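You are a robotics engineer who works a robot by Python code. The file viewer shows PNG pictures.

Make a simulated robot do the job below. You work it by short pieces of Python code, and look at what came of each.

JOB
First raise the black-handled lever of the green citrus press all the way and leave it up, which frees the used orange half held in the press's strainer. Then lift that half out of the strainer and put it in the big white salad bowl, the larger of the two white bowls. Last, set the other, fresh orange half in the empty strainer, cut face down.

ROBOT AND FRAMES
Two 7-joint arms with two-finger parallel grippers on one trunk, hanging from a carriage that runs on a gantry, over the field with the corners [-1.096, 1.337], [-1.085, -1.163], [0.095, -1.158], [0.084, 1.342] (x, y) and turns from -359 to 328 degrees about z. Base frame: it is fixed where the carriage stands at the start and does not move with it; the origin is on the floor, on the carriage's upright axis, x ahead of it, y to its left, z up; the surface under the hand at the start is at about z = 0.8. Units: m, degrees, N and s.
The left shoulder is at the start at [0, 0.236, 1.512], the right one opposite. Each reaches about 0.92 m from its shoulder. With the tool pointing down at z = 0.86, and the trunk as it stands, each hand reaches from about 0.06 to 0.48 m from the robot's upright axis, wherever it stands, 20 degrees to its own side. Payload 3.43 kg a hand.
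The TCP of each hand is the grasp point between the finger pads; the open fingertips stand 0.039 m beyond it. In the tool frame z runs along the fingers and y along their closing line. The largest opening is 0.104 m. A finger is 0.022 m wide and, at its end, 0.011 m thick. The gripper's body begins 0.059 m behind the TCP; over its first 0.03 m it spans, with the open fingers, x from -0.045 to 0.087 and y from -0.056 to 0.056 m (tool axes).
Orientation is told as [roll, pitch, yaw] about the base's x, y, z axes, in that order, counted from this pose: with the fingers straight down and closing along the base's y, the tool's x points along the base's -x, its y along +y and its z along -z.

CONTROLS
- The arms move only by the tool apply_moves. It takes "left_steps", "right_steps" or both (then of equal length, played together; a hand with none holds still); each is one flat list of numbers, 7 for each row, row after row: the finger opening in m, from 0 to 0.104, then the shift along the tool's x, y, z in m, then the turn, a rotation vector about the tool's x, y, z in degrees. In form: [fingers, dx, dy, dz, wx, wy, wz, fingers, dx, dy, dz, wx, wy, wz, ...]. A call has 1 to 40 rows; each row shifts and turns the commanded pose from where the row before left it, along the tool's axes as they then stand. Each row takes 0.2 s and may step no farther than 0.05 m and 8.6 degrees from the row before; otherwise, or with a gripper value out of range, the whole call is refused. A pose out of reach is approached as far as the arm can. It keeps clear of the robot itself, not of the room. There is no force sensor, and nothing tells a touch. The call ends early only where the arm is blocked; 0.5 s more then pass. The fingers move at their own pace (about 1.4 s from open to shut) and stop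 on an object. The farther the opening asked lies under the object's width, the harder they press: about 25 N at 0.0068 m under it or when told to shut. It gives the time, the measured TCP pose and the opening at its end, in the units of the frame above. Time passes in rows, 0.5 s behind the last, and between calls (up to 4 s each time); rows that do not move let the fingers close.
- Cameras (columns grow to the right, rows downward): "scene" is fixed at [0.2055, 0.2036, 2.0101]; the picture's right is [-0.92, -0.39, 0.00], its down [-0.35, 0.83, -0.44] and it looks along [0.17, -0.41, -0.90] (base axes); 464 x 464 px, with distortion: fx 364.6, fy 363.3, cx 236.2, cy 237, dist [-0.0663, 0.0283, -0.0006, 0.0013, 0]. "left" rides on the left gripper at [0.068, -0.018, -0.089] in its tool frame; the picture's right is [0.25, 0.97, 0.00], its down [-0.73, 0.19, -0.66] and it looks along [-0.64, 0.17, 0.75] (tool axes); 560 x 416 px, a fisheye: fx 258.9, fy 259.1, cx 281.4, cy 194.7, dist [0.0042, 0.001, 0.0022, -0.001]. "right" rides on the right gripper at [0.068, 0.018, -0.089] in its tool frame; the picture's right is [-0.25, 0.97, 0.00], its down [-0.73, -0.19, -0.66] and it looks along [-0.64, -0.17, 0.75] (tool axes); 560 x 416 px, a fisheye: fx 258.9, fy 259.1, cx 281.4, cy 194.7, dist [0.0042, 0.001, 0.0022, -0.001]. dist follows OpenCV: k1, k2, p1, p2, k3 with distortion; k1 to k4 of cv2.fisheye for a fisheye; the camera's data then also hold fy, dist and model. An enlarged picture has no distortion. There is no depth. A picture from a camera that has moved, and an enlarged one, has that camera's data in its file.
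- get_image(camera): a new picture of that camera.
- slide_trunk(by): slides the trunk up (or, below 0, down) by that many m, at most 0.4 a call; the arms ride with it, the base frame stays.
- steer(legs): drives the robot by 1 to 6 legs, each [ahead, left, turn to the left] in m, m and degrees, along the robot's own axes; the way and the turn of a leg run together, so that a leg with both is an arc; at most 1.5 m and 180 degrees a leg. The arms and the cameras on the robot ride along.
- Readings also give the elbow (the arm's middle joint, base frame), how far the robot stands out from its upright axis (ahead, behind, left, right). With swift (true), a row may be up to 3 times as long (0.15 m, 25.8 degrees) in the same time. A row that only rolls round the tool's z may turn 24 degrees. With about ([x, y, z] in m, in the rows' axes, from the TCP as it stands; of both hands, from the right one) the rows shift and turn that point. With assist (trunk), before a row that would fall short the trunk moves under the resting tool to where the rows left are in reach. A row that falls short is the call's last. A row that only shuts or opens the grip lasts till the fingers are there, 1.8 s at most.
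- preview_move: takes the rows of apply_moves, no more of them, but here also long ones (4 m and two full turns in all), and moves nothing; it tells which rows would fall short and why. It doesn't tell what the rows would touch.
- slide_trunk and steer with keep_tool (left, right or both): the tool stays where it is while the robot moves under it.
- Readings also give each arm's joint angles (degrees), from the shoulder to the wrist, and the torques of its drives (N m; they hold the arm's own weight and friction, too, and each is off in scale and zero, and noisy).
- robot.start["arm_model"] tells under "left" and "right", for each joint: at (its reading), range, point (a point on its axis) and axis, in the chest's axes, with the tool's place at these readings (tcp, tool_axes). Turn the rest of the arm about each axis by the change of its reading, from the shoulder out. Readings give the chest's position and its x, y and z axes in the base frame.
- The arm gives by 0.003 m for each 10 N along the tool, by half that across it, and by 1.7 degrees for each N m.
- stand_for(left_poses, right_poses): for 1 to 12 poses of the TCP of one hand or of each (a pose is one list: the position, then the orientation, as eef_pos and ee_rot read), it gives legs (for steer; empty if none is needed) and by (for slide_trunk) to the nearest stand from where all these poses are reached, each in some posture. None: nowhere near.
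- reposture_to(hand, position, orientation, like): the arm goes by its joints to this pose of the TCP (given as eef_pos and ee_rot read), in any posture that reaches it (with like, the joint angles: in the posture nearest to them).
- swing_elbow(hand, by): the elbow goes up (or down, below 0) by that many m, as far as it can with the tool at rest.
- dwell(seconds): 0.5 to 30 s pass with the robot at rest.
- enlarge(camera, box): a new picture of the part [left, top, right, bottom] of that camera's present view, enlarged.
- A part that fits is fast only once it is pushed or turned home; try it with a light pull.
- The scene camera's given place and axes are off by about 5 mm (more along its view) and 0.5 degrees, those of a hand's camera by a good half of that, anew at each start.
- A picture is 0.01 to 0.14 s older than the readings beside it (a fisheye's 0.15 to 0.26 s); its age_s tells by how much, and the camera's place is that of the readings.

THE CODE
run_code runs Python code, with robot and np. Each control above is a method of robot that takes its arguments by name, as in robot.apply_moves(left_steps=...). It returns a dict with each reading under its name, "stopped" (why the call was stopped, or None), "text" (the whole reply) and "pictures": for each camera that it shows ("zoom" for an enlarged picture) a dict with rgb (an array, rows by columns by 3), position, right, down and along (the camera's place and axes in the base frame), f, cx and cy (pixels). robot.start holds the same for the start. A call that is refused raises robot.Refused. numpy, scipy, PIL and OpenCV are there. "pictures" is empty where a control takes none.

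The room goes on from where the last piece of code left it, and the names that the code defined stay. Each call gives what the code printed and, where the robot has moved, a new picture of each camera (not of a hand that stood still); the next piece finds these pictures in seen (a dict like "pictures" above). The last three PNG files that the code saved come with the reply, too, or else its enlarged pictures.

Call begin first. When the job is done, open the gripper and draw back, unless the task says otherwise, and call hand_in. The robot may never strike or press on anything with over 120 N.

Request:
begin()

```text
The code runs in /workdir/runs/start0.
time_s: 0.0
left_eef_pos: [0.4764, -0.001, 1.0006]
left_ee_rot: [0.0, 0.1, 0.0]
left_width: 0.1043
left_joint angles: [-26.5, 25.0, -7.1, 76.5, 141.4, 115.9, 167.9]
left_joint torques: [-0.13, 17.38, 14.81, 10.05, 0.04, -0.1, 0.08]
left_elbow: [0.1393, 0.1671, 1.2238]
right_eef_pos: [0.3553, -0.3805, 1.0006]
right_ee_rot: [-0.1, 0.1, 0.0]
right_width: 0.1041
right_joint angles: [22.1, -12.5, 13.6, 97.8, 137.5, 122.8, 115.4]
right_joint torques: [1.38, 11.93, 9.68, 12.87, 0.02, -0.04, 0.06]
right_elbow: [0.0055, -0.2395, 1.1922]
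trunk travel left (down, up): [-0.525, 0.115]
robot x, y, heading: [-0.0003, -0.0024, -0.0]
stands out: [0.527, 0.11, 0.331, 0.446]
chest position: [-0.0005, -0.0, 1.5103]
chest axes: [[1.0, 0.0, 0.0], [0.0, 1.0, 0.0], [0.0, 0.0, 1.0]]
at 0 s; pictures: scene, right, left
```

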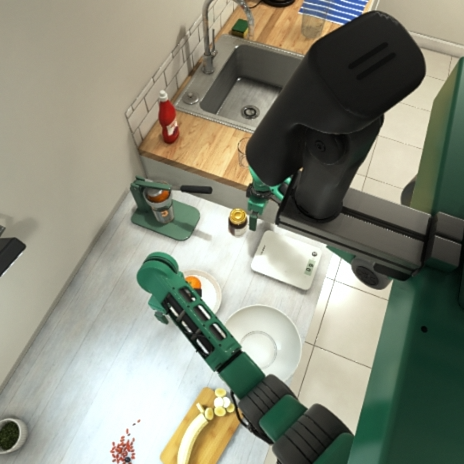

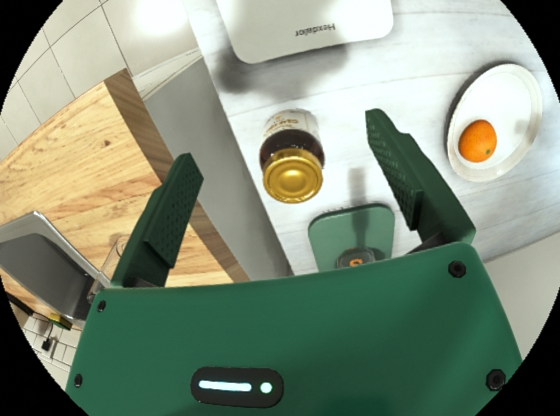

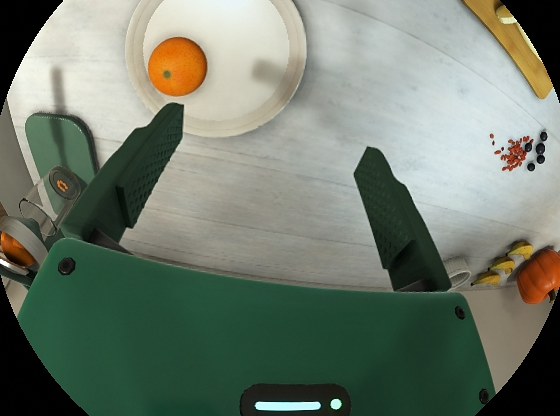

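```python
print(robot.start.keys())
print(robot.start['arm_model'])
for k,v in robot.start['pictures'].items():
    print(k,{a:b for a,b in v.items() if a!='rgb'})
r=robot.enlarge(camera='scene',box=[120,160,230,270])
r=robot.enlarge(camera='scene',box=[140,220,340,420])
```

```text
dict_keys(['stopped', 'text', 'time_s', 'left_eef_pos', 'left_ee_rot', 'left_width', 'left_joint angles', 'left_joint torques', 'left_elbow', 'right_eef_pos', 'right_ee_rot', 'right_width', 'right_joint angles', 'right_joint torques', 'right_elbow', 'trunk travel left (down, up)', 'robot x, y, heading', 'stands out', 'chest position', 'chest axes', 'pictures', 'arm_model'])
{'left': {'at': [-26.53, 25.02, -7.06, 76.46, 141.39, 115.88, 167.92], 'range': [[-107.0, 107.0], [-66.0, 124.0], [-26.0, 95.0], [2.0, 147.0], [-164.0, 164.0], [-164.0, 164.0], [-172.0, 172.0]], 'point': [[0.0, 0.2359, 0.1028], [0.0, 0.2359, 0.0], [0.0612, 0.2054, -0.1465], [0.1377, 0.1671, -0.2888], [0.2478, 0.1122, -0.3169], [0.4763, -0.0019, -0.2971], [0.4763, -0.0019, -0.3671]], 'axis': [[0.0, 0.0, 1.0], [-0.4467, -0.8947, 0.0], [-0.4467, -0.8947, 0.0], [-0.4467, -0.8947, 0.0], [-0.892, 0.4453, -0.0772], [-0.1812, 0.8468, 0.5001], [0.0, 0.0, 1.0]], 'slides': [False, False, False, False, False, False, False], 'tcp': [0.4763, -0.0019, -0.5116], 'tool_axes': [[-1.0, 0.0, 0.0], [0.0, 1.0, 0.0], [0.0, 0.0, -1.0]]}, 'right': {'at': [22.12, -12.51, 13.62, 97.85, 137.5, 122.76, 115.39], 'range': [[-107.0, 107.0], [-66.0, 124.0], [-26.0, 95.0], [2.0, 147.0], [-164.0, 164.0], [-164.0, 164.0], [-172.0, 172.0]], 'point': [[0.0, -0.2359, 0.1028], [0.0, -0.2359, 0.0], [-0.0325, -0.2227, -0.1578], [0.0052, -0.238, -0.3188], [0.1209, -0.285, -0.3371], [0.3552, -0.3803, -0.2972], [0.3552, -0.3803, -0.3672]], 'axis': [[0.0, 0.0, -1.0],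 [-0.3765, -0.9264, 0.0], [-0.3765, -0.9264, 0.0], [-0.3765, -0.9264, 0.0], [0.9151, -0.3719, 0.1557], [0.7824, 0.3712, -0.5], [0.0001, 0.0002, -1.0]], 'slides': [False, False, False, False, False, False, False], 'tcp': [0.3553, -0.3802, -0.5117], 'tool_axes': [[-1.0, 0.0002, -0.0001], [0.0002, 1.0, 0.0002], [0.0001, 0.0002, -1.0]]}}
scene {'position': array([0.2055, 0.2036, 2.0101]), 'right': array([-0.9222, -0.3866,  0.    ]), 'down': array([-0.347 ,  0.8276, -0.4412]), 'along': array([ 0.1706, -0.4069, -0.8974]), 'f': 364.6, 'cx': 236.2, 'cy': 237.0, 'fy': 363.3, 'dist': array([-0.0663,  0.0283, -0.0006,  0.0013,  0.    ]), 'model': 'radial', 'age_s': 0.052}
right {'position': array([ 0.2871, -0.3636,  1.0881]), 'right': array([ 2.534e-01,  9.673e-01, -1.000e-04]), 'down': array([ 0.7306, -0.1913,  0.6555]), 'along': array([ 0.634 , -0.1662, -0.7552]), 'f': 258.9, 'cx': 281.4, 'cy': 194.7, 'fy': 259.1, 'dist': array([ 0.0042,  0.001 ,  0.0022, -0.001 ]), 'model': 'fisheye', 'age_s': 0.229}
left {'position': array([ 0.4077, -0.0203,  1.0893]), 'right': array([-2.523e-01,  9.677e-01,  9.000e-04]), 'down': array([0.7297, 0.1897, 0.6569]), 'along': array([ 0.6355,  0.1663, -0.754 ]), 'f': 258.9, 'cx': 281.4, 'cy': 194.7, 'fy': 259.1, 'dist': array([ 0.0042,  0.001 ,  0.0022, -0.001 ]), 'model': 'fisheye', 'age_s': 0.178}
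at 0 s; pictures: 002_zoom.png, 003_zoom.png
```

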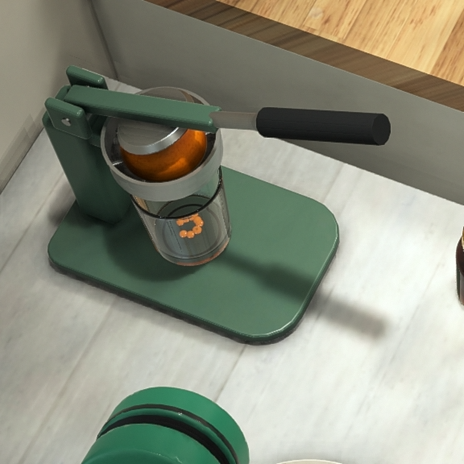

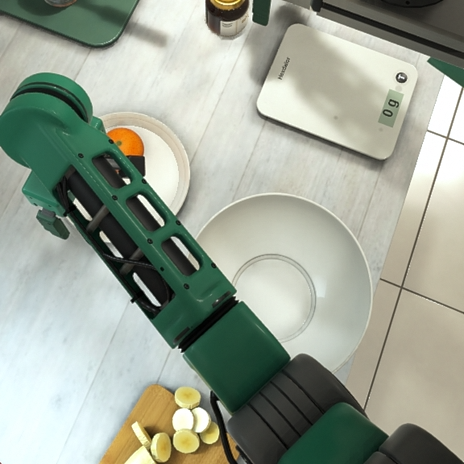

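```python
import cv2
from scipy.spatial.transform import Rotation as Rot
from PIL import Image
R0=np.diag([-1.,1,-1])
def rpy2R(r): return Rot.from_euler('xyz',r,degrees=True).as_matrix()@R0
def R2rpy(R): return Rot.from_matrix(R@R0.T).as_euler('xyz',degrees=True)
def camR(p): return np.array([p['right'],p['down'],p['along']]).T
def camK(p): return np.array([[p['f'],0,p['cx']],[0,p.get('fy',p['f']),p['cy']],[0,0,1.]])
def ray(p,u,v):
    K=camK(p); pt=np.array([[[u,v]]],float)
    m=p.get('model')
    if m=='fisheye':
        x=(u-p['cx'])/p['f']; y=(v-p['cy'])/p['fy']; td=np.hypot(x,y); th=td; k=p['dist']
        for _ in range(20):
            th=td/(1+k[0]*th**2+k[1]*th**4+k[2]*th**6+k[3]*th**8)
        d=np.array([x/max(td,1e-9)*np.sin(th),y/max(td,1e-9)*np.sin(th),np.cos(th)])
    elif p.get('dist') is not None and m is not None:
        n=cv2.undistortPoints(pt,K,np.array(p['dist'],float))[0,0]; d=np.array([n[0],n[1],1])
    else:
        d=np.array([(u-p['cx'])/K[0,0],(v-p['cy'])/K[1,1],1])
    d=camR(p)@d
    return np.array(p['position'],float),d/np.linalg.norm(d)
def proj(p,X):
    X=np.atleast_2d(np.array(X,float)); c=(X-p['position'])@camR(p); K=camK(p); m=p.get('model')
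    if m=='fisheye':
        r=np.hypot(c[:,0],c[:,1]); th=np.arctan2(r,c[:,2]); k=p['dist']
        td=th*(1+k[0]*th**2+k[1]*th**4+k[2]*th**6+k[3]*th**8)
        return np.c_[K[0,0]*td*c[:,0]/np.maximum(r,1e-9)+K[0,2],K[1,1]*td*c[:,1]/np.maximum(r,1e-9)+K[1,2]]
    d=np.array(p['dist'],float) if (p.get('dist') is not None and m is not None) else np.zeros(5)
    return cv2.projectPoints(c,np.zeros(3),np.zeros(3),K,d)[0][:,0]
def atz(p,u,v,z):
    o,d=ray(p,u,v); return o+d*(z-o[2])/d[2]
def tri(*obs):
    A=np.zeros((3,3));b=np.zeros(3);rs=[]
    for p,u,v in obs:
        o,d=ray(p,u,v); M=np.eye(3)-np.outer(d,d); A+=M; b+=M@o; rs.append((o,M))
    X=np.linalg.solve(A,b)
    return X.round(4),[round(float(np.linalg.norm(M@(X-o))),4) for o,M in rs]
np.set_printoptions(precision=4,suppress=True,linewidth=150)
S0=robot.start['pictures']
z1=robot.enlarge(camera='scene',box=[120,160,230,270])['pictures']['zoom']
print({a:b for a,b in z1.items() if a!='rgb'})
print('base corners',[atz(z1,*q,0.812) for q in [(48,260),(275,345),(340,215)]])
print('orange',tri((S0['right'],478,141),(S0['left'],178,67)))
print('jar top',tri((S0['right'],292,177),(S0['scene'],238,215)))
print('bowl',atz(S0['scene'],259,347,0.81),atz(S0['scene'],259,343,0.88))
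for z in (0.95,1.0,1.05): print(z,'handle end',atz(z1,382,129,z),'hinge',atz(z1,75,98,z))
print('juice',tri((z1,190,226),(S0['left'],62,185),(S0['right'],356,263)))
robot.enlarge(camera='left',box=[0,90,150,300])
```

```text
{'position': array([0.2055, 0.2036, 2.0101]), 'right': array([-0.9222, -0.3866,  0.    ]), 'down': array([-0.347 ,  0.8276, -0.4412]), 'along': array([ 0.1706, -0.4069, -0.8974]), 'f': 1518.6, 'cx': 489.5, 'cy': 324.9, 'age_s': 0.052}
base corners [array([ 0.824 , -0.2463,  0.812 ]), array([ 0.5985, -0.2492,  0.812 ]), array([ 0.6021, -0.3899,  0.812 ])]
orange (array([ 0.4925, -0.1176,  0.8084]), [0.0013, 0.0013])
jar top (array([ 0.4493, -0.3954,  0.8713]), [0.0013, 0.0013])
bowl [ 0.2136 -0.0045  0.81  ] [ 0.2174 -0.0035  0.88  ]
0.95 handle end [ 0.5595 -0.4098  0.95  ] hinge [ 0.81   -0.3383  0.95  ]
1.0 handle end [ 0.5428 -0.3808  1.    ] hinge [ 0.7815 -0.3127  1.    ]
1.05 handle end [ 0.5261 -0.3519  1.05  ] hinge [ 0.753  -0.2872  1.05  ]
juice (array([ 0.712 , -0.3289,  0.8224]), [0.0092, 0.0088, 0.0008])
at 0 s; pictures: 004_zoom.png, 005_zoom.png
```

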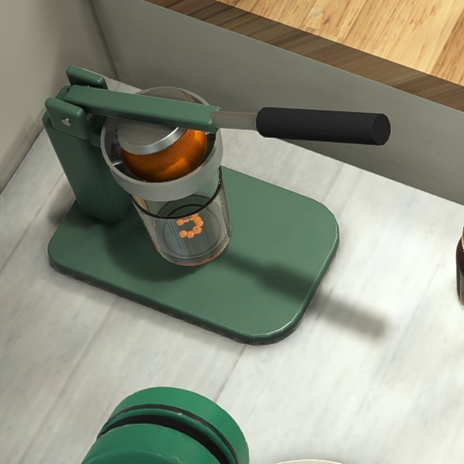

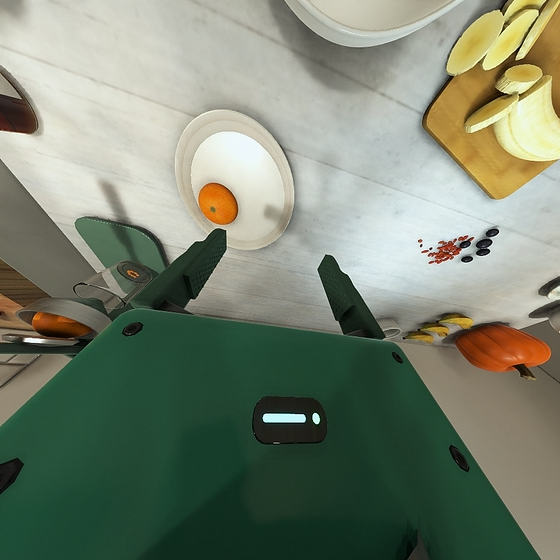

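```python
ST={'r':robot.start}
def pose(h):
    r=ST['r']; return np.array(r[h+'_eef_pos'],float),rpy2R(r[h+'_ee_rot'])
GR={'left':0.104,'right':0.104}
def rows_for(h,wps,g=None,step=0.03,ang=6.0,start=None):
    p,R=start if start is not None else pose(h)
    g=GR[h] if g is None else g
    rows=[]
    for P,Rt in wps:
        P=np.array(P,float); Rt=R if Rt is None else (rpy2R(Rt) if np.ndim(Rt)==1 else Rt)
        rv=Rot.from_matrix(R.T@Rt).as_rotvec()
        n=max(1,int(np.ceil(max(np.linalg.norm(P-p)/step,np.degrees(np.linalg.norm(rv))/ang)-1e-6)))
        dp=(P-p)/n; dR=Rot.from_rotvec(rv/n).as_matrix()
        for i in range(n):
            rows.append([g,*(R.T@dp),*np.degrees(rv/n)]); R=R@dR
        p=P
    return rows
def show(r,h=None):
    for k in ([h] if h else ['left','right']):
        print(k,r[k+'_eef_pos'],r[k+'_ee_rot'],'w',r[k+'_width'],'\n  q',r[k+'_joint angles'],'\n  tq',r[k+'_joint torques'],'elbow',r[k+'_elbow'])
    print('stopped',r['stopped'],'t',r['time_s'],'base',r['robot x, y, heading'],'chest',r['chest position'])
def send(h,rows,quiet=False,**kw):
    for i in range(0,len(rows),40):
        r=robot.apply_moves(**{h+'_steps':[float(x) for row in rows[i:i+40] for x in row]},**kw)
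        ST['r']=r
        if r['stopped']: print(r['text']); break
    GR[h]=rows[-1][0]
    if not quiet: show(r,h)
    return r
def go(h,wps,g=None,step=0.03,ang=6.0,quiet=False,**kw):
    return send(h,rows_for(h,wps,g,step,ang),quiet,**kw)
def prev(h,wps,step=0.045,ang=8):
    rows=rows_for(h,wps,None,step,ang)
    if len(rows)>40: rows=rows_for(h,wps,None,0.15,25)
    r=robot.preview_move(**{h+'_steps':[float(x) for row in rows for x in row]}); print(len(rows),r['text']); return r
def grip(h,g,quiet=False): return send(h,[[g,0,0,0,0,0,0]],quiet)
def save(p,name,scale=1):
    im=Image.fromarray(np.asarray(p['rgb'] if isinstance(p,dict) else p).astype(np.uint8))
    if scale!=1: im=im.resize((int(im.width*scale),int(im.height*scale)),Image.LANCZOS)
    im.save(name)
prev('left',[([0.56,-0.02,1.08],[0,-20,-70])])
prev('right',[([0.33,-0.36,1.10],[0,-45,0])])
```

```text
10 every row is in reach
6 right hand would fall short: row 4, 5, 6 (row 4: joint 5 at its end (1 is at the shoulder); short by 0.008 m and 3.0 degrees; another posture of the arm reaches the last pose; with assist the robot looks for a place from which the rows are in reach)
at 0 s; pictures: scene
```

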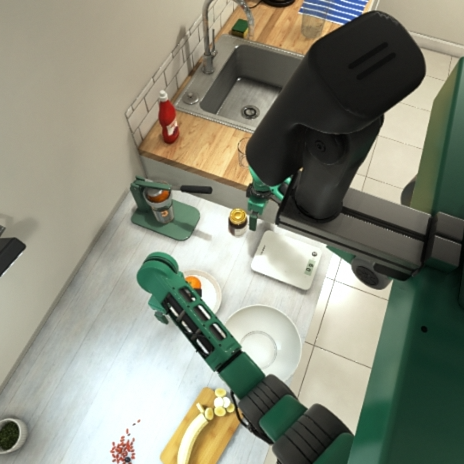

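```python
r=go('left',[([0.56,-0.02,1.08],[0,-20,-70])])
print(r['pictures'].keys())
```

```text
left [0.5601, -0.0202, 1.0789] [0.3, -20.1, -70.0] w 0.1043 
  q [-19.3, 29.9, -3.0, 74.1, 161.5, 106.4, 96.7] 
  tq [-0.58, 19.5, 16.23, 10.18, 0.32, -0.2, 0.11] elbow [0.1745, 0.1747, 1.2452]
stopped None t 3.3 base [-0.0003, -0.0024, -0.0] chest [-0.0004, -0.0, 1.5103]
dict_keys([])
at 3 s; pictures: scene, left
```

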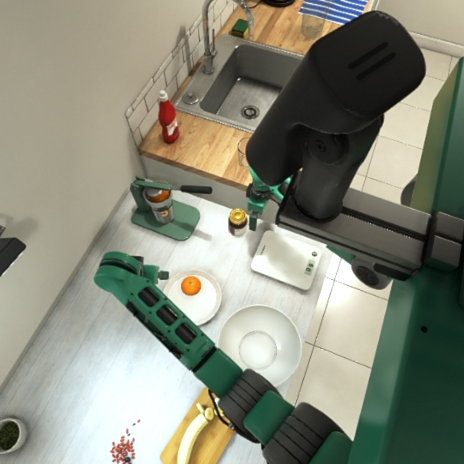

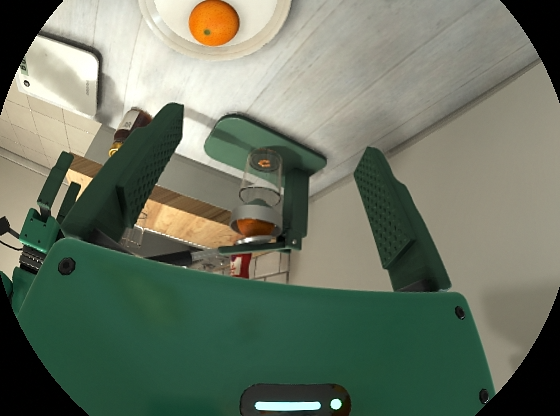

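```python
L1=seen['left']; SC1=seen['scene']
zl1=robot.enlarge(camera='left',box=[150,105,330,285])['pictures']['zoom']
print({a:b for a,b in zl1.items() if a!='rgb'})
zs2=robot.enlarge(camera='scene',box=[125,165,215,255])['pictures']['zoom']
zs3=robot.enlarge(camera='scene',box=[160,255,310,405])['pictures']['zoom']
save(zl1,'a.png',2);save(zs2,'b.png',2);save(zs3,'c.png',2)
```

```text
{'position': array([0.5099, 0.0635, 1.1398]), 'right': array([ 0.8266,  0.5568, -0.0821]), 'down': array([ 0.3324, -0.3653,  0.8695]), 'along': array([ 0.4542, -0.746 , -0.487 ]), 'f': 703.3, 'cx': 414.8, 'cy': 278.8, 'age_s': 0.192}
at 3 s; pictures: a.png, b.png, c.png
```

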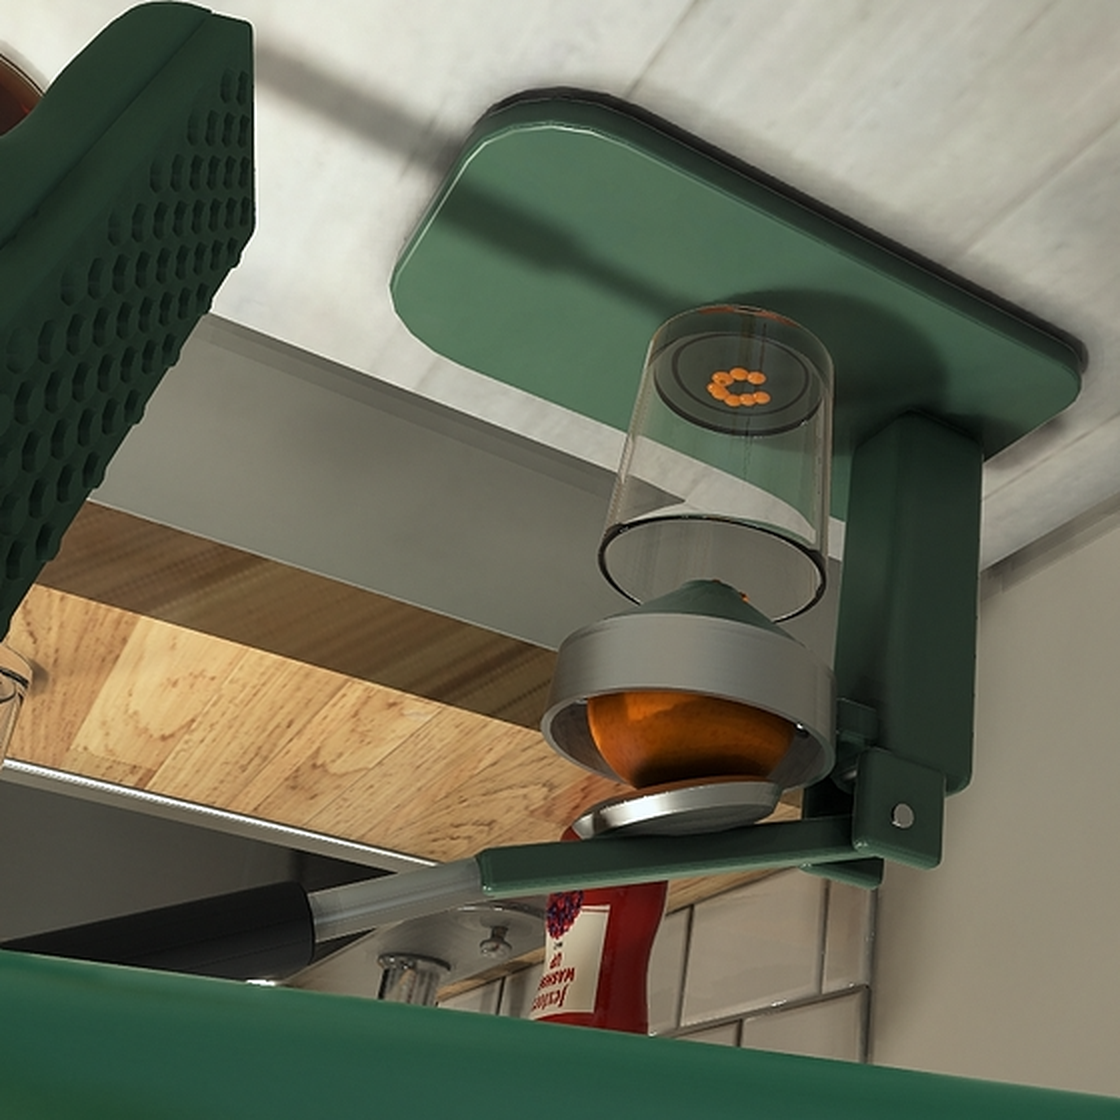

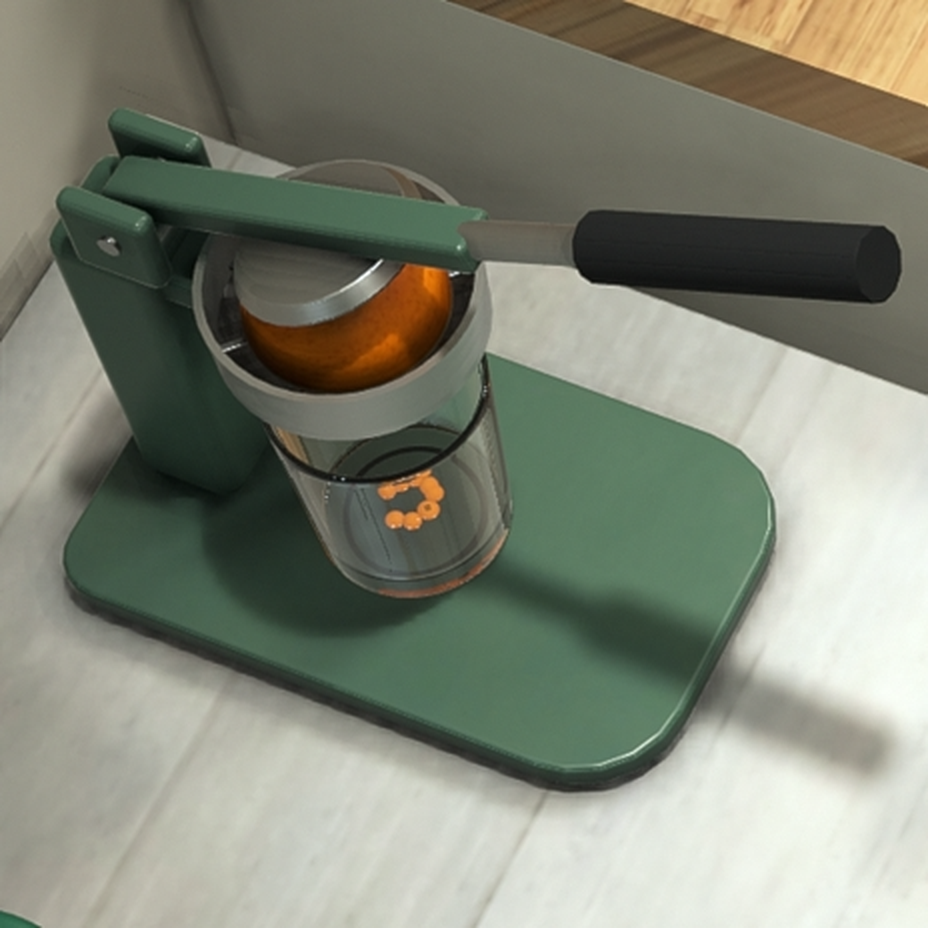

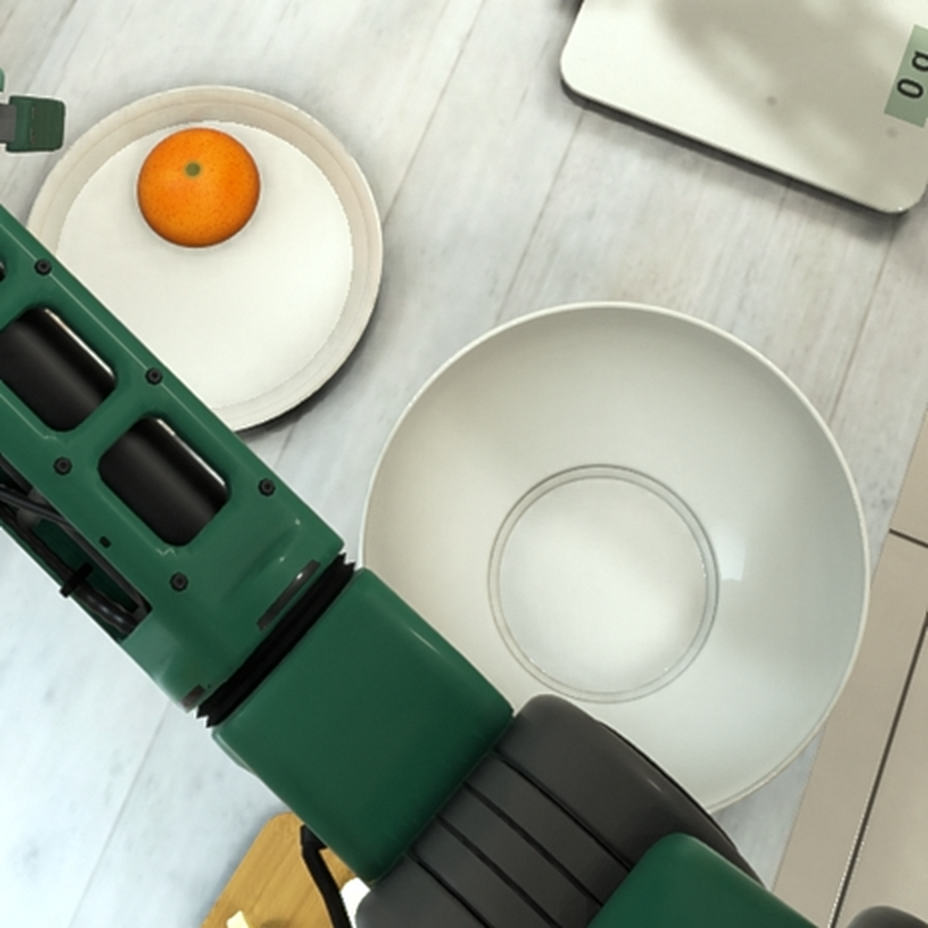

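```python
def h2(p,u,v,s=2): return (p,(u+.5)/s-.5,(v+.5)/s-.5)
print('pin',tri(h2(zl1,902,815),h2(zs2,108,246)))
print('juice',tri(h2(zl1,740,387),h2(zs2,411,501)))
print('lever green end',tri(h2(zl1,480,872),h2(zs2,475,240)))
print('handle start',tri(h2(zl1,300,922),h2(zs2,592,245)))
print('strainer rim centre',tri(h2(zl1,688,745),h2(zs2,340,282)))
print('glass rim centre',tri(h2(zl1,712,570),h2(zs2,375,385)))
print('stem',tri((S0['left'],167,74.5),h2(zs3,193,169)))
for y in (-0.30,-0.31,-0.32,-0.33):
    o,d=ray(*h2(zs2,878,263)); print('handle end',o+d*(y-o[1])/d[1])
for q in [(130,625),(500,765),(700,680),(755,580),(520,365),(660,415),(75,540),(120,460)]:
    print(q,atz(*h2(zs2,*q),0.815))
```

```text
pin (array([ 0.7774, -0.3   ,  0.9859]), [0.0078, 0.0078])
juice (array([ 0.7031, -0.3152,  0.8391]), [0.0077, 0.0077])
lever green end (array([ 0.6454, -0.3209,  1.0331]), [0.0071, 0.0071])
handle start (array([ 0.6002, -0.3192,  1.0577]), [0.0072, 0.0072])
strainer rim centre (array([ 0.7045, -0.3197,  0.9773]), [0.0073, 0.0073])
glass rim centre (array([ 0.7041, -0.3188,  0.9137]), [0.0076, 0.0076])
stem (array([ 0.495 , -0.1091,  0.8505]), [0.0083, 0.0083])
handle end [ 0.497  -0.3     1.1396]
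handle end [ 0.5028 -0.31    1.1223]
handle end [ 0.5086 -0.32    1.105 ]
handle end [ 0.5144 -0.33    1.0877]
(130, 625) [ 0.7918 -0.2395  0.815 ]
(500, 765) [ 0.6415 -0.241   0.815 ]
(700, 680) [ 0.5904 -0.2995  0.815 ]
(755, 580) [ 0.5898 -0.3444  0.815 ]
(520, 365) [ 0.7113 -0.3938  0.815 ]
(660, 415) [ 0.6529 -0.3944  0.815 ]
(75, 540) [ 0.8282 -0.2627  0.815 ]
(120, 460) [ 0.8299 -0.299   0.815 ]
at 3 s; pictures: none, as the robot has not moved
```

```python
from scipy.optimize import least_squares
AM=robot.start['arm_model']
def fk(h,q,pts=False):
    m=AM[h]; R=np.eye(3); t=np.zeros(3); P=[]
    for i in range(7):
        a=np.array(m['axis'][i],float); a/=np.linalg.norm(a); p=np.array(m['point'][i])
        P.append(R@p+t)
        Ri=Rot.from_rotvec(a*np.radians(q[i]-m['at'][i])).as_matrix()
        t=R@(p-Ri@p)+t; R=R@Ri
    out=(R@np.array(m['tcp'])+t, R@np.array(m['tool_axes']).T)
    return out+(np.array(P),) if pts else out
def chestT(x,y,hd,z): return np.array([x,y,z]),Rot.from_euler('z',hd,degrees=True).as_matrix()
def chest_now(): r=ST['r']; return np.array(r['chest position']),np.array(r['chest axes']).T
def ik(h,P,R,q0,ch=None,wq=0.0003):
    c,C=ch if ch is not None else chest_now()
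    R=rpy2R(R) if np.ndim(R)==1 else R
    Pl=C.T@(np.array(P)-c); Rl=C.T@R; rg=np.array(AM[h]['range']); q0=np.clip(np.array(q0,float),rg[:,0]+.01,rg[:,1]-.01)
    def f(q):
        p,r=fk(h,q); return np.r_[(p-Pl)*10,Rot.from_matrix(r@Rl.T).as_rotvec()*2,(q[2]-10)*wq]
    s=least_squares(f,q0,bounds=(rg[:,0],rg[:,1]))
    p,r,pts=fk(h,s.x,True)
    return s.x.round(1),round(float(np.linalg.norm(p-Pl)),4),round(float(np.degrees(Rot.from_matrix(r@Rl.T).magnitude())),1),(C@pts[3]+c).round(3)
p,R=fk('left',ST['r']['left_joint angles']); print(p+ST['r']['chest position'],R2rpy(R))
print('wall',[atz(SC1,*q,0.8) for q in [(60,290),(100,235),(20,350)]])
H=np.array([0.778,-0.32,0.987])
def lev(th,r): t=np.radians(th); return H+r*np.array([-np.cos(t),0,np.sin(t)])
for ch in [chestT(0.08,-0.11,30,1.51),chestT(0.08,-0.11,30,1.40)]:
  for q0 in ([20,-12,13,97,137,122,115],[20,-12,13,97,42,-122,20]):
    q=q0; print('--')
    for P,o in [(lev(23,.27),[0,-90,0]),(lev(45,.27),[0,-68,0]),(lev(70,.27),[0,-43,0]),(lev(90,.27),[0,-23,0]),(lev(110,.27),[0,-3,0]),([0.69,-0.32,1.01],[0,-20,0]),([0.495,-0.11,0.86],[0,-20,0]),([0.215,0,0.87],[0,0,0])]:
        res=ik('right',P,o,q,ch); q=res[0]; print(np.round(P,3),o,*res)
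```

```text
[ 0.5582 -0.0195  1.0766] [  0.3097 -20.1246 -70.0754]
wall [array([0.9252, 0.0858, 0.8   ]), array([ 0.9094, -0.1554,  0.8   ]), array([0.9305, 0.3129, 0.8   ])]
--
[ 0.529 -0.32   1.092] [0, -90, 0] [ 30.1 -43.  -13.1 136.7 164.    9.3 172. ] 0.023 26.0 [-0.025 -0.314  1.27 ]
[ 0.587 -0.32   1.178] [0, -68, 0] [ 28.9 -33.8 -12.5 147.  164.   41.2 172. ] 0.0041 4.0 [ 0.017 -0.318  1.237]
[ 0.686 -0.32   1.241] [0, -43, 0] [ 31.   -7.2  10.  126.2 148.1 103.9 146.7] 0.0 0.0 [ 0.223 -0.315  1.19 ]
[ 0.778 -0.32   1.257] [0, -23, 0] [ 30.7  22.6  10.   96.7 129.8 135.1 129. ] 0.0 0.0 [ 0.379 -0.316  1.245]
[ 0.87  -0.32   1.241] [0, -3, 0] [ 30.5  53.4  10.   44.5 131.3 132.6 130.8] 0.0 0.0 [ 0.489 -0.317  1.375]
[ 0.69 -0.32  1.01] [0, -20, 0] [ 30.8  -4.4  10.   93.1 152.   94.2 150.9] 0.0 0.0 [ 0.239 -0.315  1.192]
[ 0.495 -0.11   0.86 ] [0, -20, 0] [  2.5  -9.5 -13.  100.8 163.8  76.  172. ] 0.0277 17.8 [ 0.15  -0.339  1.187]
[0.215 0.    0.87 ] [0, 0, 0] [-48.9   5.8 -13.1  96.  109.7 164.  172. ] 0.0875 32.5 [ 0.204 -0.282  1.184]
--
[ 0.529 -0.32   1.092] [0, -90, 0] [ 32.9 -53.9  10.  111.2 -14.2  26.5   0.2] 0.0 0.0 [-0.018 -0.303  1.272]
[ 0.587 -0.32   1.178] [0, -68, 0] [ 31.8 -47.5  10.  134.5  12.  -33.6   5. ] 0.0 0.0 [ 0.01  -0.308  1.25 ]
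[ 0.686 -0.32   1.241] [0, -43, 0] [  31.    -7.2   10.   126.2   33.2 -103.9   31.8] 0.0 0.0 [ 0.223 -0.315  1.19 ]
[ 0.778 -0.32   1.257] [0, -23, 0] [  30.7   22.7   10.    96.7   50.7 -135.1   49.9] 0.0 0.0 [ 0.379 -0.316  1.245]
[ 0.87  -0.32   1.241] [0, -3, 0] [  30.5   53.4   10.    44.5   48.7 -132.6   48.2] 0.0 0.0 [ 0.489 -0.317  1.375]
[ 0.69 -0.32  1.01] [0, -20, 0] [ 30.8  -4.4  10.   93.1  28.6 -94.2  27.5] 0.0 0.0 [ 0.239 -0.315  1.192]
[ 0.495 -0.11   0.86 ] [0, -20, 0] [-12.4 -21.   10.   86.3   4.7 -72.   68.1] 0.0 0.0 [ 0.16  -0.349  1.193]
[0.215 0.    0.87 ] [0, 0, 0] [-56.9 -20.3  10.   89.4  28.5 -94.7 115.4] 0.0 0.0 [ 0.195 -0.362  1.193]
--
[ 0.529 -0.32   1.092] [0, -90, 0] [ 28.9 -52.2  -2.1 147.  164.   19.1 172. ] 0.022 19.9 [-0.039 -0.319  1.176]
[ 0.587 -0.32   1.178] [0, -68, 0] [ 30.2 -44.4  13.6 147.  164.   56.6 165.5] 0.0016 0.9 [ 0.034 -0.314  1.126]
[ 0.686 -0.32   1.241] [0, -43, 0] [ 31.    8.3  10.  129.6 131.9 132.6 130.7] 0.0 0.0 [ 0.308 -0.316  1.098]
[ 0.778 -0.32   1.257] [0, -23, 0] [ 30.7  30.9  18.6  91.5 106.  164.  105.2] 0.0 0.0 [ 0.428 -0.317  1.185]
[ 0.87  -0.32   1.241] [0, -3, 0] [ 30.5  62.9  10.   44.5 116.3 152.2 115.8] 0.0 0.0 [ 0.508 -0.317  1.315]
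[ 0.69 -0.32  1.01] [0, -20, 0] [ 30.8  -0.5  10.  105.8 141.  117.1 140. ] 0.0 0.0 [ 0.26  -0.315  1.085]
[ 0.495 -0.11   0.86 ] [0, -20, 0] [ -4.2  -9.5 -13.  119.  142.9 104.4 172. ] 0.0217 12.9 [ 0.153 -0.345  1.077]
[0.215 0.    0.87 ] [0, 0, 0] [-49.1  -0.5 -13.1 115.1 109.2 164.  172. ] 0.0472 21.9 [ 0.197 -0.317  1.072]
--
[ 0.529 -0.32   1.092] [0, -90, 0] [ 32.9 -62.   10.  132.  -19.2  12.1  12.9] 0.0 0.0 [-0.049 -0.302  1.195]
[ 0.587 -0.32   1.178] [0, -68, 0] [ 31.8 -44.6  13.5 147.   17.1 -56.1  12.8] 0.0 0.0 [ 0.033 -0.309  1.127]
[ 0.686 -0.32   1.241] [0, -43, 0] [  31.     8.3   10.   129.6   49.4 -132.7   48.2] 0.0 0.0 [ 0.308 -0.316  1.098]
[ 0.778 -0.32   1.257] [0, -23, 0] [  30.7   30.9   18.6   91.5   74.6 -164.    73.8] 0.0 0.0 [ 0.428 -0.317  1.185]
[ 0.87  -0.32   1.241] [0, -3, 0] [  30.5   62.9   10.    44.5   63.7 -152.2   63.2] 0.0 0.0 [ 0.508 -0.317  1.315]
[ 0.69 -0.32  1.01] [0, -20, 0] [  30.8   -0.5   10.   105.8   39.5 -117.1   38.5] 0.0 0.0 [ 0.26  -0.315  1.085]
[ 0.495 -0.11   0.86 ] [0, -20, 0] [-12.4 -25.1  10.  106.9  13.7 -92.   71.1] 0.0 0.0 [ 0.143 -0.365  1.088]
[0.215 0.    0.87 ] [0, 0, 0] [ -56.9  -23.1   10.   108.7   39.5 -117.6  126.4] 0.0 0.0 [ 0.194 -0.378  1.085]
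at 3 s; pictures: none, as the robot has not moved
```

```python
robot.enlarge(camera='scene',box=[0,200,100,300])
r=go('right',[([0.33,-0.36,1.13],None)])
r=robot.steer(legs=[[-0.25,0.08,0]]); ST['r']=r; show(r)
prev('left',[([0.32,0.15,1.2],[0,-35,0])])
```

```text
right [0.3305, -0.3595, 1.1314] [-0.1, 0.0, 0.0] w 0.1041 
  q [20.6, -24.0, 34.0, 106.6, 110.9, 158.5, 90.3] 
  tq [1.42, 10.91, 10.35, 11.86, -0.07, 0.05, -0.04] elbow [0.0005, -0.2327, 1.2138]
stopped None t 4.8 base [-0.0003, -0.0024, -0.0] chest [-0.0005, -0.0, 1.5103]
left [0.3087, 0.0599, 1.0797] [0.3, -20.1, -69.9] w 0.1043 
  q [-19.3, 29.9, -3.0, 74.1, 161.5, 106.4, 96.8] 
  tq [-0.12, 19.23, 16.0, 10.28, 0.35, -0.12, 0.06] elbow [-0.071, 0.2504, 1.2433]
right [0.0798, -0.2817, 1.1312] [-0.1, 0.1, 0.0] w 0.1041 
  q [20.6, -23.9, 34.1, 106.4, 110.8, 158.5, 90.2] 
  tq [1.18, 9.69, 10.29, 12.07, -0.01, -0.02, -0.01] elbow [-0.2506, -0.1584, 1.2102]
stopped None t 6.9 base [-0.2487, 0.0804, -0.1] chest [-0.2497, 0.0785, 1.5117]
9 every row is in reach
at 7 s; pictures: scene, right, left, 014_zoom.png
```

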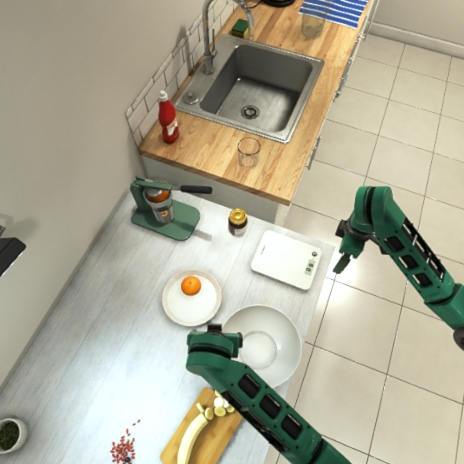

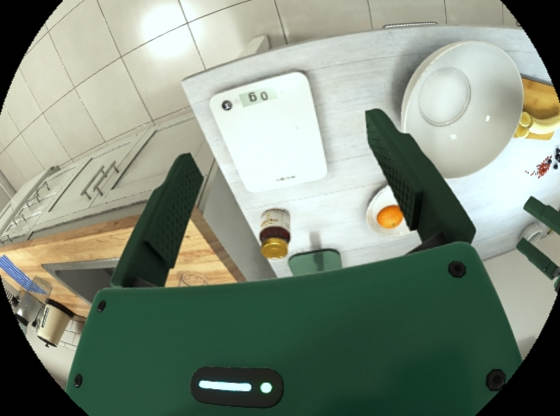

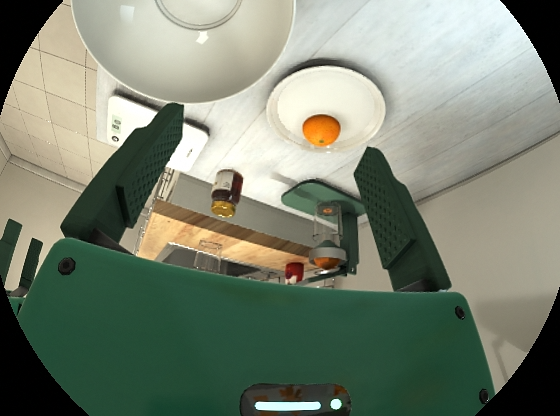

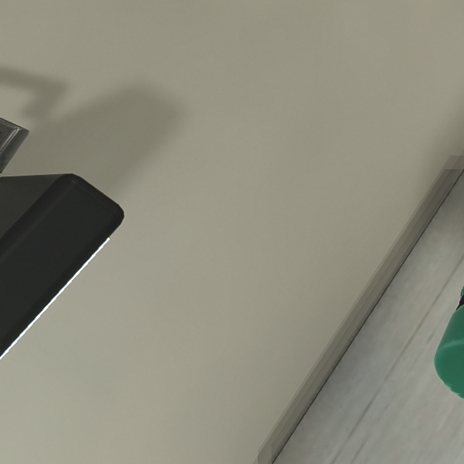

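```python
R2=seen['right']; L2=seen['left']; SC2=seen['scene']
res=ik('right',[0.25,-0.25,1.15],[0,-45,0],[10,-12,13,97,30,-100,20]); print(res)
r=robot.reposture_to(hand='right',position=[0.25,-0.25,1.15],orientation=[0,-45,0],like=[float(x) for x in res[0]]); ST['r']=r; show(r)
```

```text
(array([ 14.9, -12. ,  10. , 114.7,  34.7, -81.8,   8.7]), 0.0, 0.0, array([-0.251, -0.157,  1.191]))
left [0.3086, 0.0591, 1.081] [0.4, -20.3, -70.1] w 0.1043 
  q [-19.3, 29.4, -1.5, 73.9, 161.2, 107.1, 96.7] 
  tq [-0.26, 17.14, 14.74, 9.26, 0.3, -0.2, 0.06] elbow [-0.0722, 0.253, 1.2415]
right [0.2496, -0.2497, 1.1526] [-0.2, -45.2, 0.2] w 0.1041 
  q [15.0, -17.1, 20.0, 109.4, 34.6, -81.2, 8.1] 
  tq [1.2, 11.35, 9.6, 12.32, 0.23, 1.09, 0.03] elbow [-0.2539, -0.1559, 1.1934]
stopped None t 13.1 base [-0.2492, 0.0806, -0.1] chest [-0.2499, 0.0796, 1.5077]
at 13 s; pictures: scene, right
```

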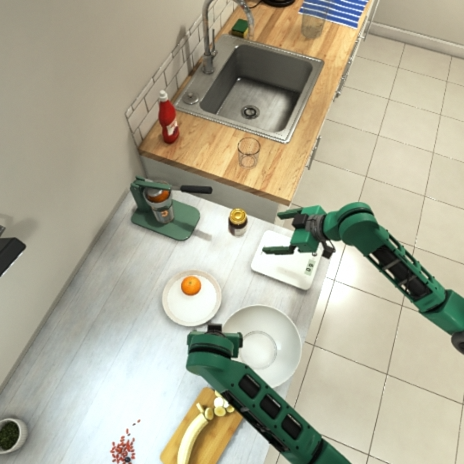

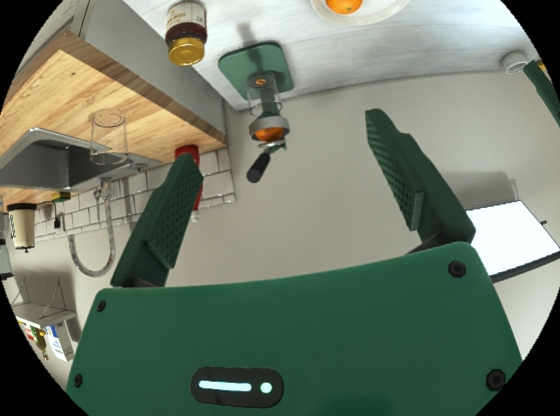

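```python
R3=seen['right']
def zoom_on(cam,X,half,p=None):
    p=p or robot.get_image(camera=cam)['pictures'][cam]
    u,v=proj(p,X)[0]; W,Hh=p['rgb'].shape[1],p['rgb'].shape[0]
    u=min(max(u,half),W-half); v=min(max(v,half),Hh-half)
    return robot.enlarge(camera=cam,box=[int(u-half),int(v-half),int(u+half),int(v+half)])['pictures']['zoom']
zr3=zoom_on('right',[0.68,-0.32,0.98],75,R3)
r=robot.steer(legs=[[0,0,30],[0.165,-0.3145,0]]); ST['r']=r; show(r)
save(zr3,'a.png',2)
```

```text
left [0.5437, 0.1576, 1.0785] [0.2, -20.2, -39.3] w 0.1043 
  q [-19.3, 29.3, -1.4, 74.1, 160.9, 107.7, 96.5] 
  tq [-0.34, 19.33, 16.08, 10.22, 0.34, -0.21, 0.1] elbow [0.1147, 0.1279, 1.2364]
right [0.6501, -0.1381, 1.1497] [0.0, -45.0, 30.9] w 0.1041 
  q [15.0, -17.0, 20.1, 109.7, 34.8, -81.8, 8.4] 
  tq [1.26, 11.98, 10.37, 13.59, 0.2, 1.01, 0.05] elbow [0.1702, -0.3131, 1.1872]
stopped None t 17.2 base [0.0505, -0.1137, 30.7] chest [0.0521, -0.1114, 1.5045]
at 17 s; pictures: scene, right, left, a.png
```

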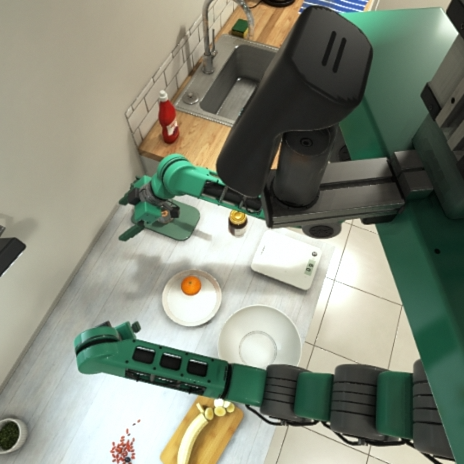

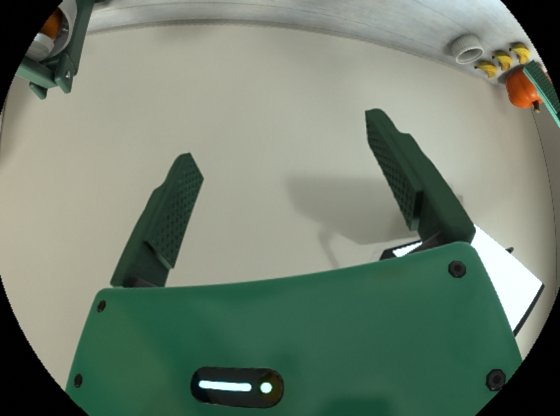

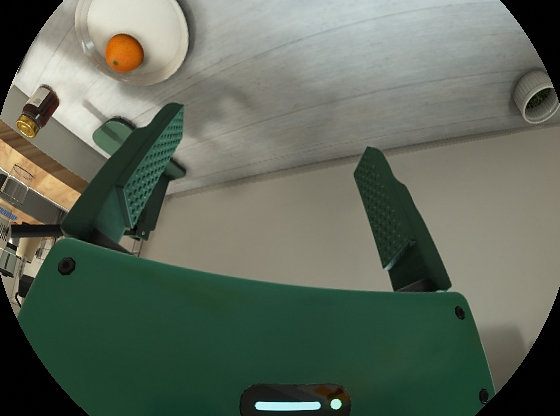

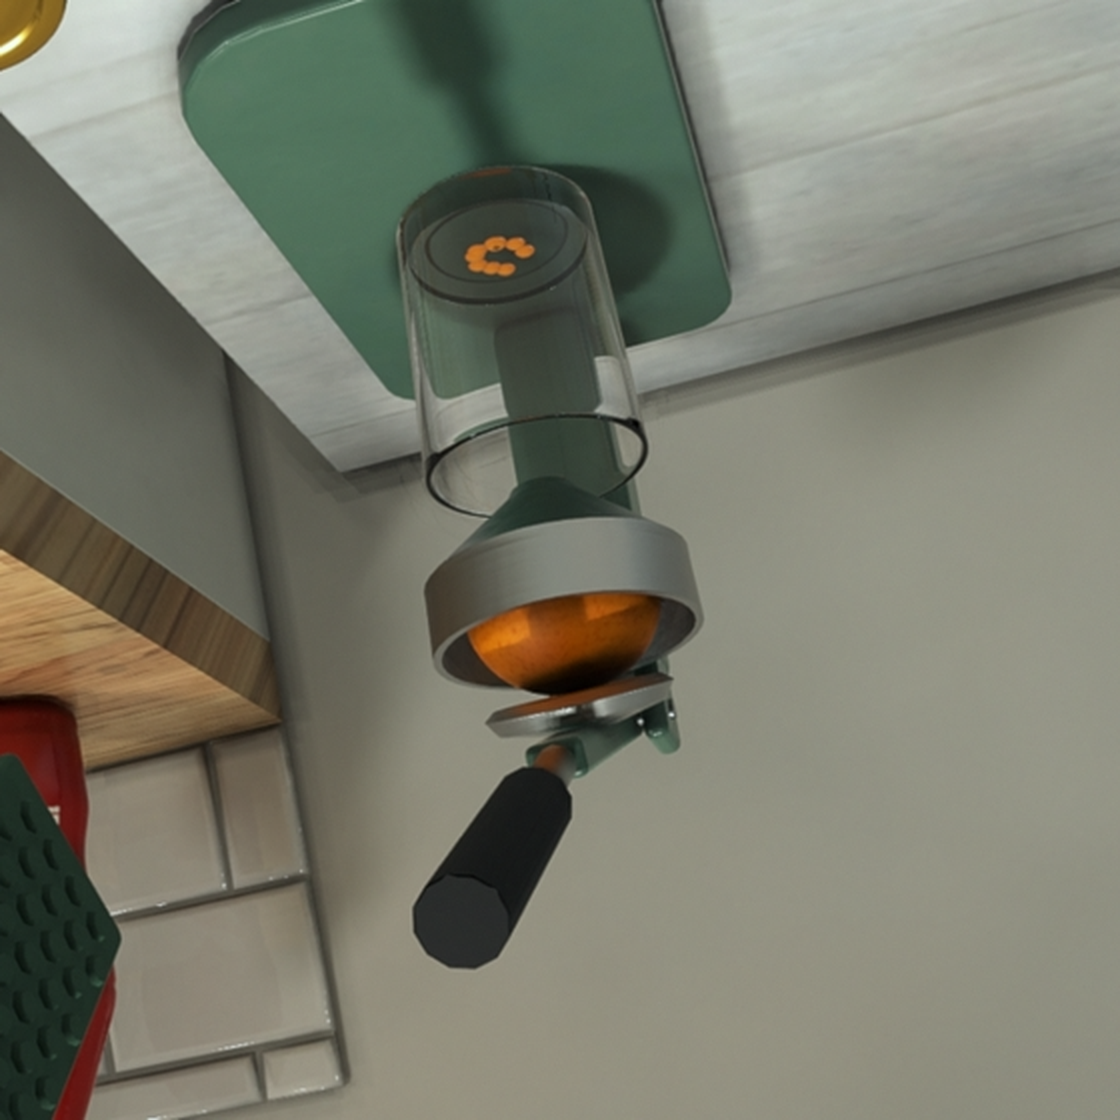

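```python
q=ST['r']['right_joint angles']
views=[([0.63,-0.13,1.10],[0,-5,-60]),([0.66,-0.15,1.00],[0,-20,-70]),([0.50,-0.17,1.08],[0,-20,-30]),([0.62,-0.30,1.22],[0,5,0]),([0.45,-0.40,1.18],[0,-15,20])]
for P,o in views:
    res=ik('right',P,o,q); q=res[0]; print(P,o,*res)
prev('right',views[:2])
```

```text
[0.63, -0.13, 1.1] [0, -5, -60] [   6.6   11.6   10.    90.    51.9 -144.3  139.4] 0.0 0.0 [ 0.288 -0.262  1.21 ]
[0.66, -0.15, 1.0] [0, -20, -70] [   3.9   14.1   10.    69.5   19.7 -117.7  134.8] 0.0 0.0 [ 0.297 -0.251  1.215]
[0.5, -0.17, 1.08] [0, -20, -30] [  -3.8  -20.    10.   120.2   25.9 -125.5  103.7] 0.0 0.0 [ 0.134 -0.341  1.187]
[0.62, -0.3, 1.22] [0, 5, 0] [  28.9  -20.8   86.3   47.6   74.5 -164.    76.1] 0.0 0.0 [ 0.278 -0.311  1.32 ]
[0.45, -0.4, 1.18] [0, -15, 20] [  55.6  -25.4   10.   142.    77.7 -155.    27.2] 0.0 0.0 [ 0.103 -0.282  1.193]
16 every row is in reach
at 17 s; pictures: scene
```

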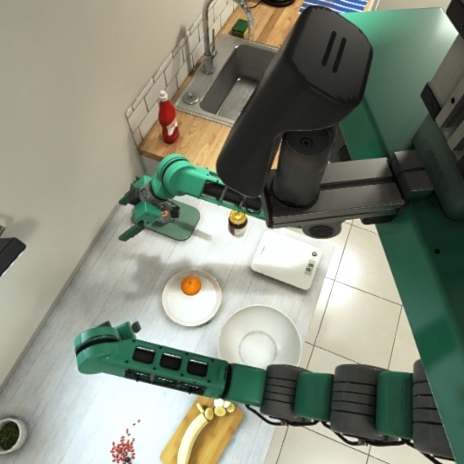

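```python
V=[]
def snap(h,X=None,half=90):
    r=robot.get_image(camera=h); p=r['pictures'][h]
    z=zoom_on(h,X,half,p) if X is not None else None
    V.append(dict(h=h,p=p,z=z,pose=pose(h))); return len(V)-1
r=go('right',[views[0]]); i=snap('right',[0.68,-0.32,0.97],110); save(V[i]['z'],'a.png',2)
r=go('right',[views[1]]); i=snap('right',[0.69,-0.32,0.97],110); save(V[i]['z'],'b.png',2)
```

```text
right [0.6305, -0.1313, 1.1002] [0.1, -5.1, -59.9] w 0.1041 
  q [6.7, -1.3, 36.5, 72.9, 46.5, -137.0, 134.1] 
  tq [1.66, 19.49, 12.65, 12.92, -0.03, -0.05, -0.01] elbow [0.2819, -0.266, 1.2322]
stopped None t 21.0 base [0.0509, -0.114, 30.7] chest [0.0524, -0.1117, 1.5045]
right [0.6586, -0.1495, 0.9991] [-0.1, -20.1, -70.0] w 0.1041 
  q [3.8, 8.6, 22.4, 59.8, 17.7, -114.2, 134.0] 
  tq [1.46, 20.49, 12.4, 12.95, -0.42, -0.31, 0.02] elbow [0.2984, -0.2501, 1.2347]
stopped None t 22.4 base [0.0509, -0.114, 30.7] chest [0.0534, -0.1108, 1.5113]
at 22 s; pictures: scene, right, a.png, b.png
```

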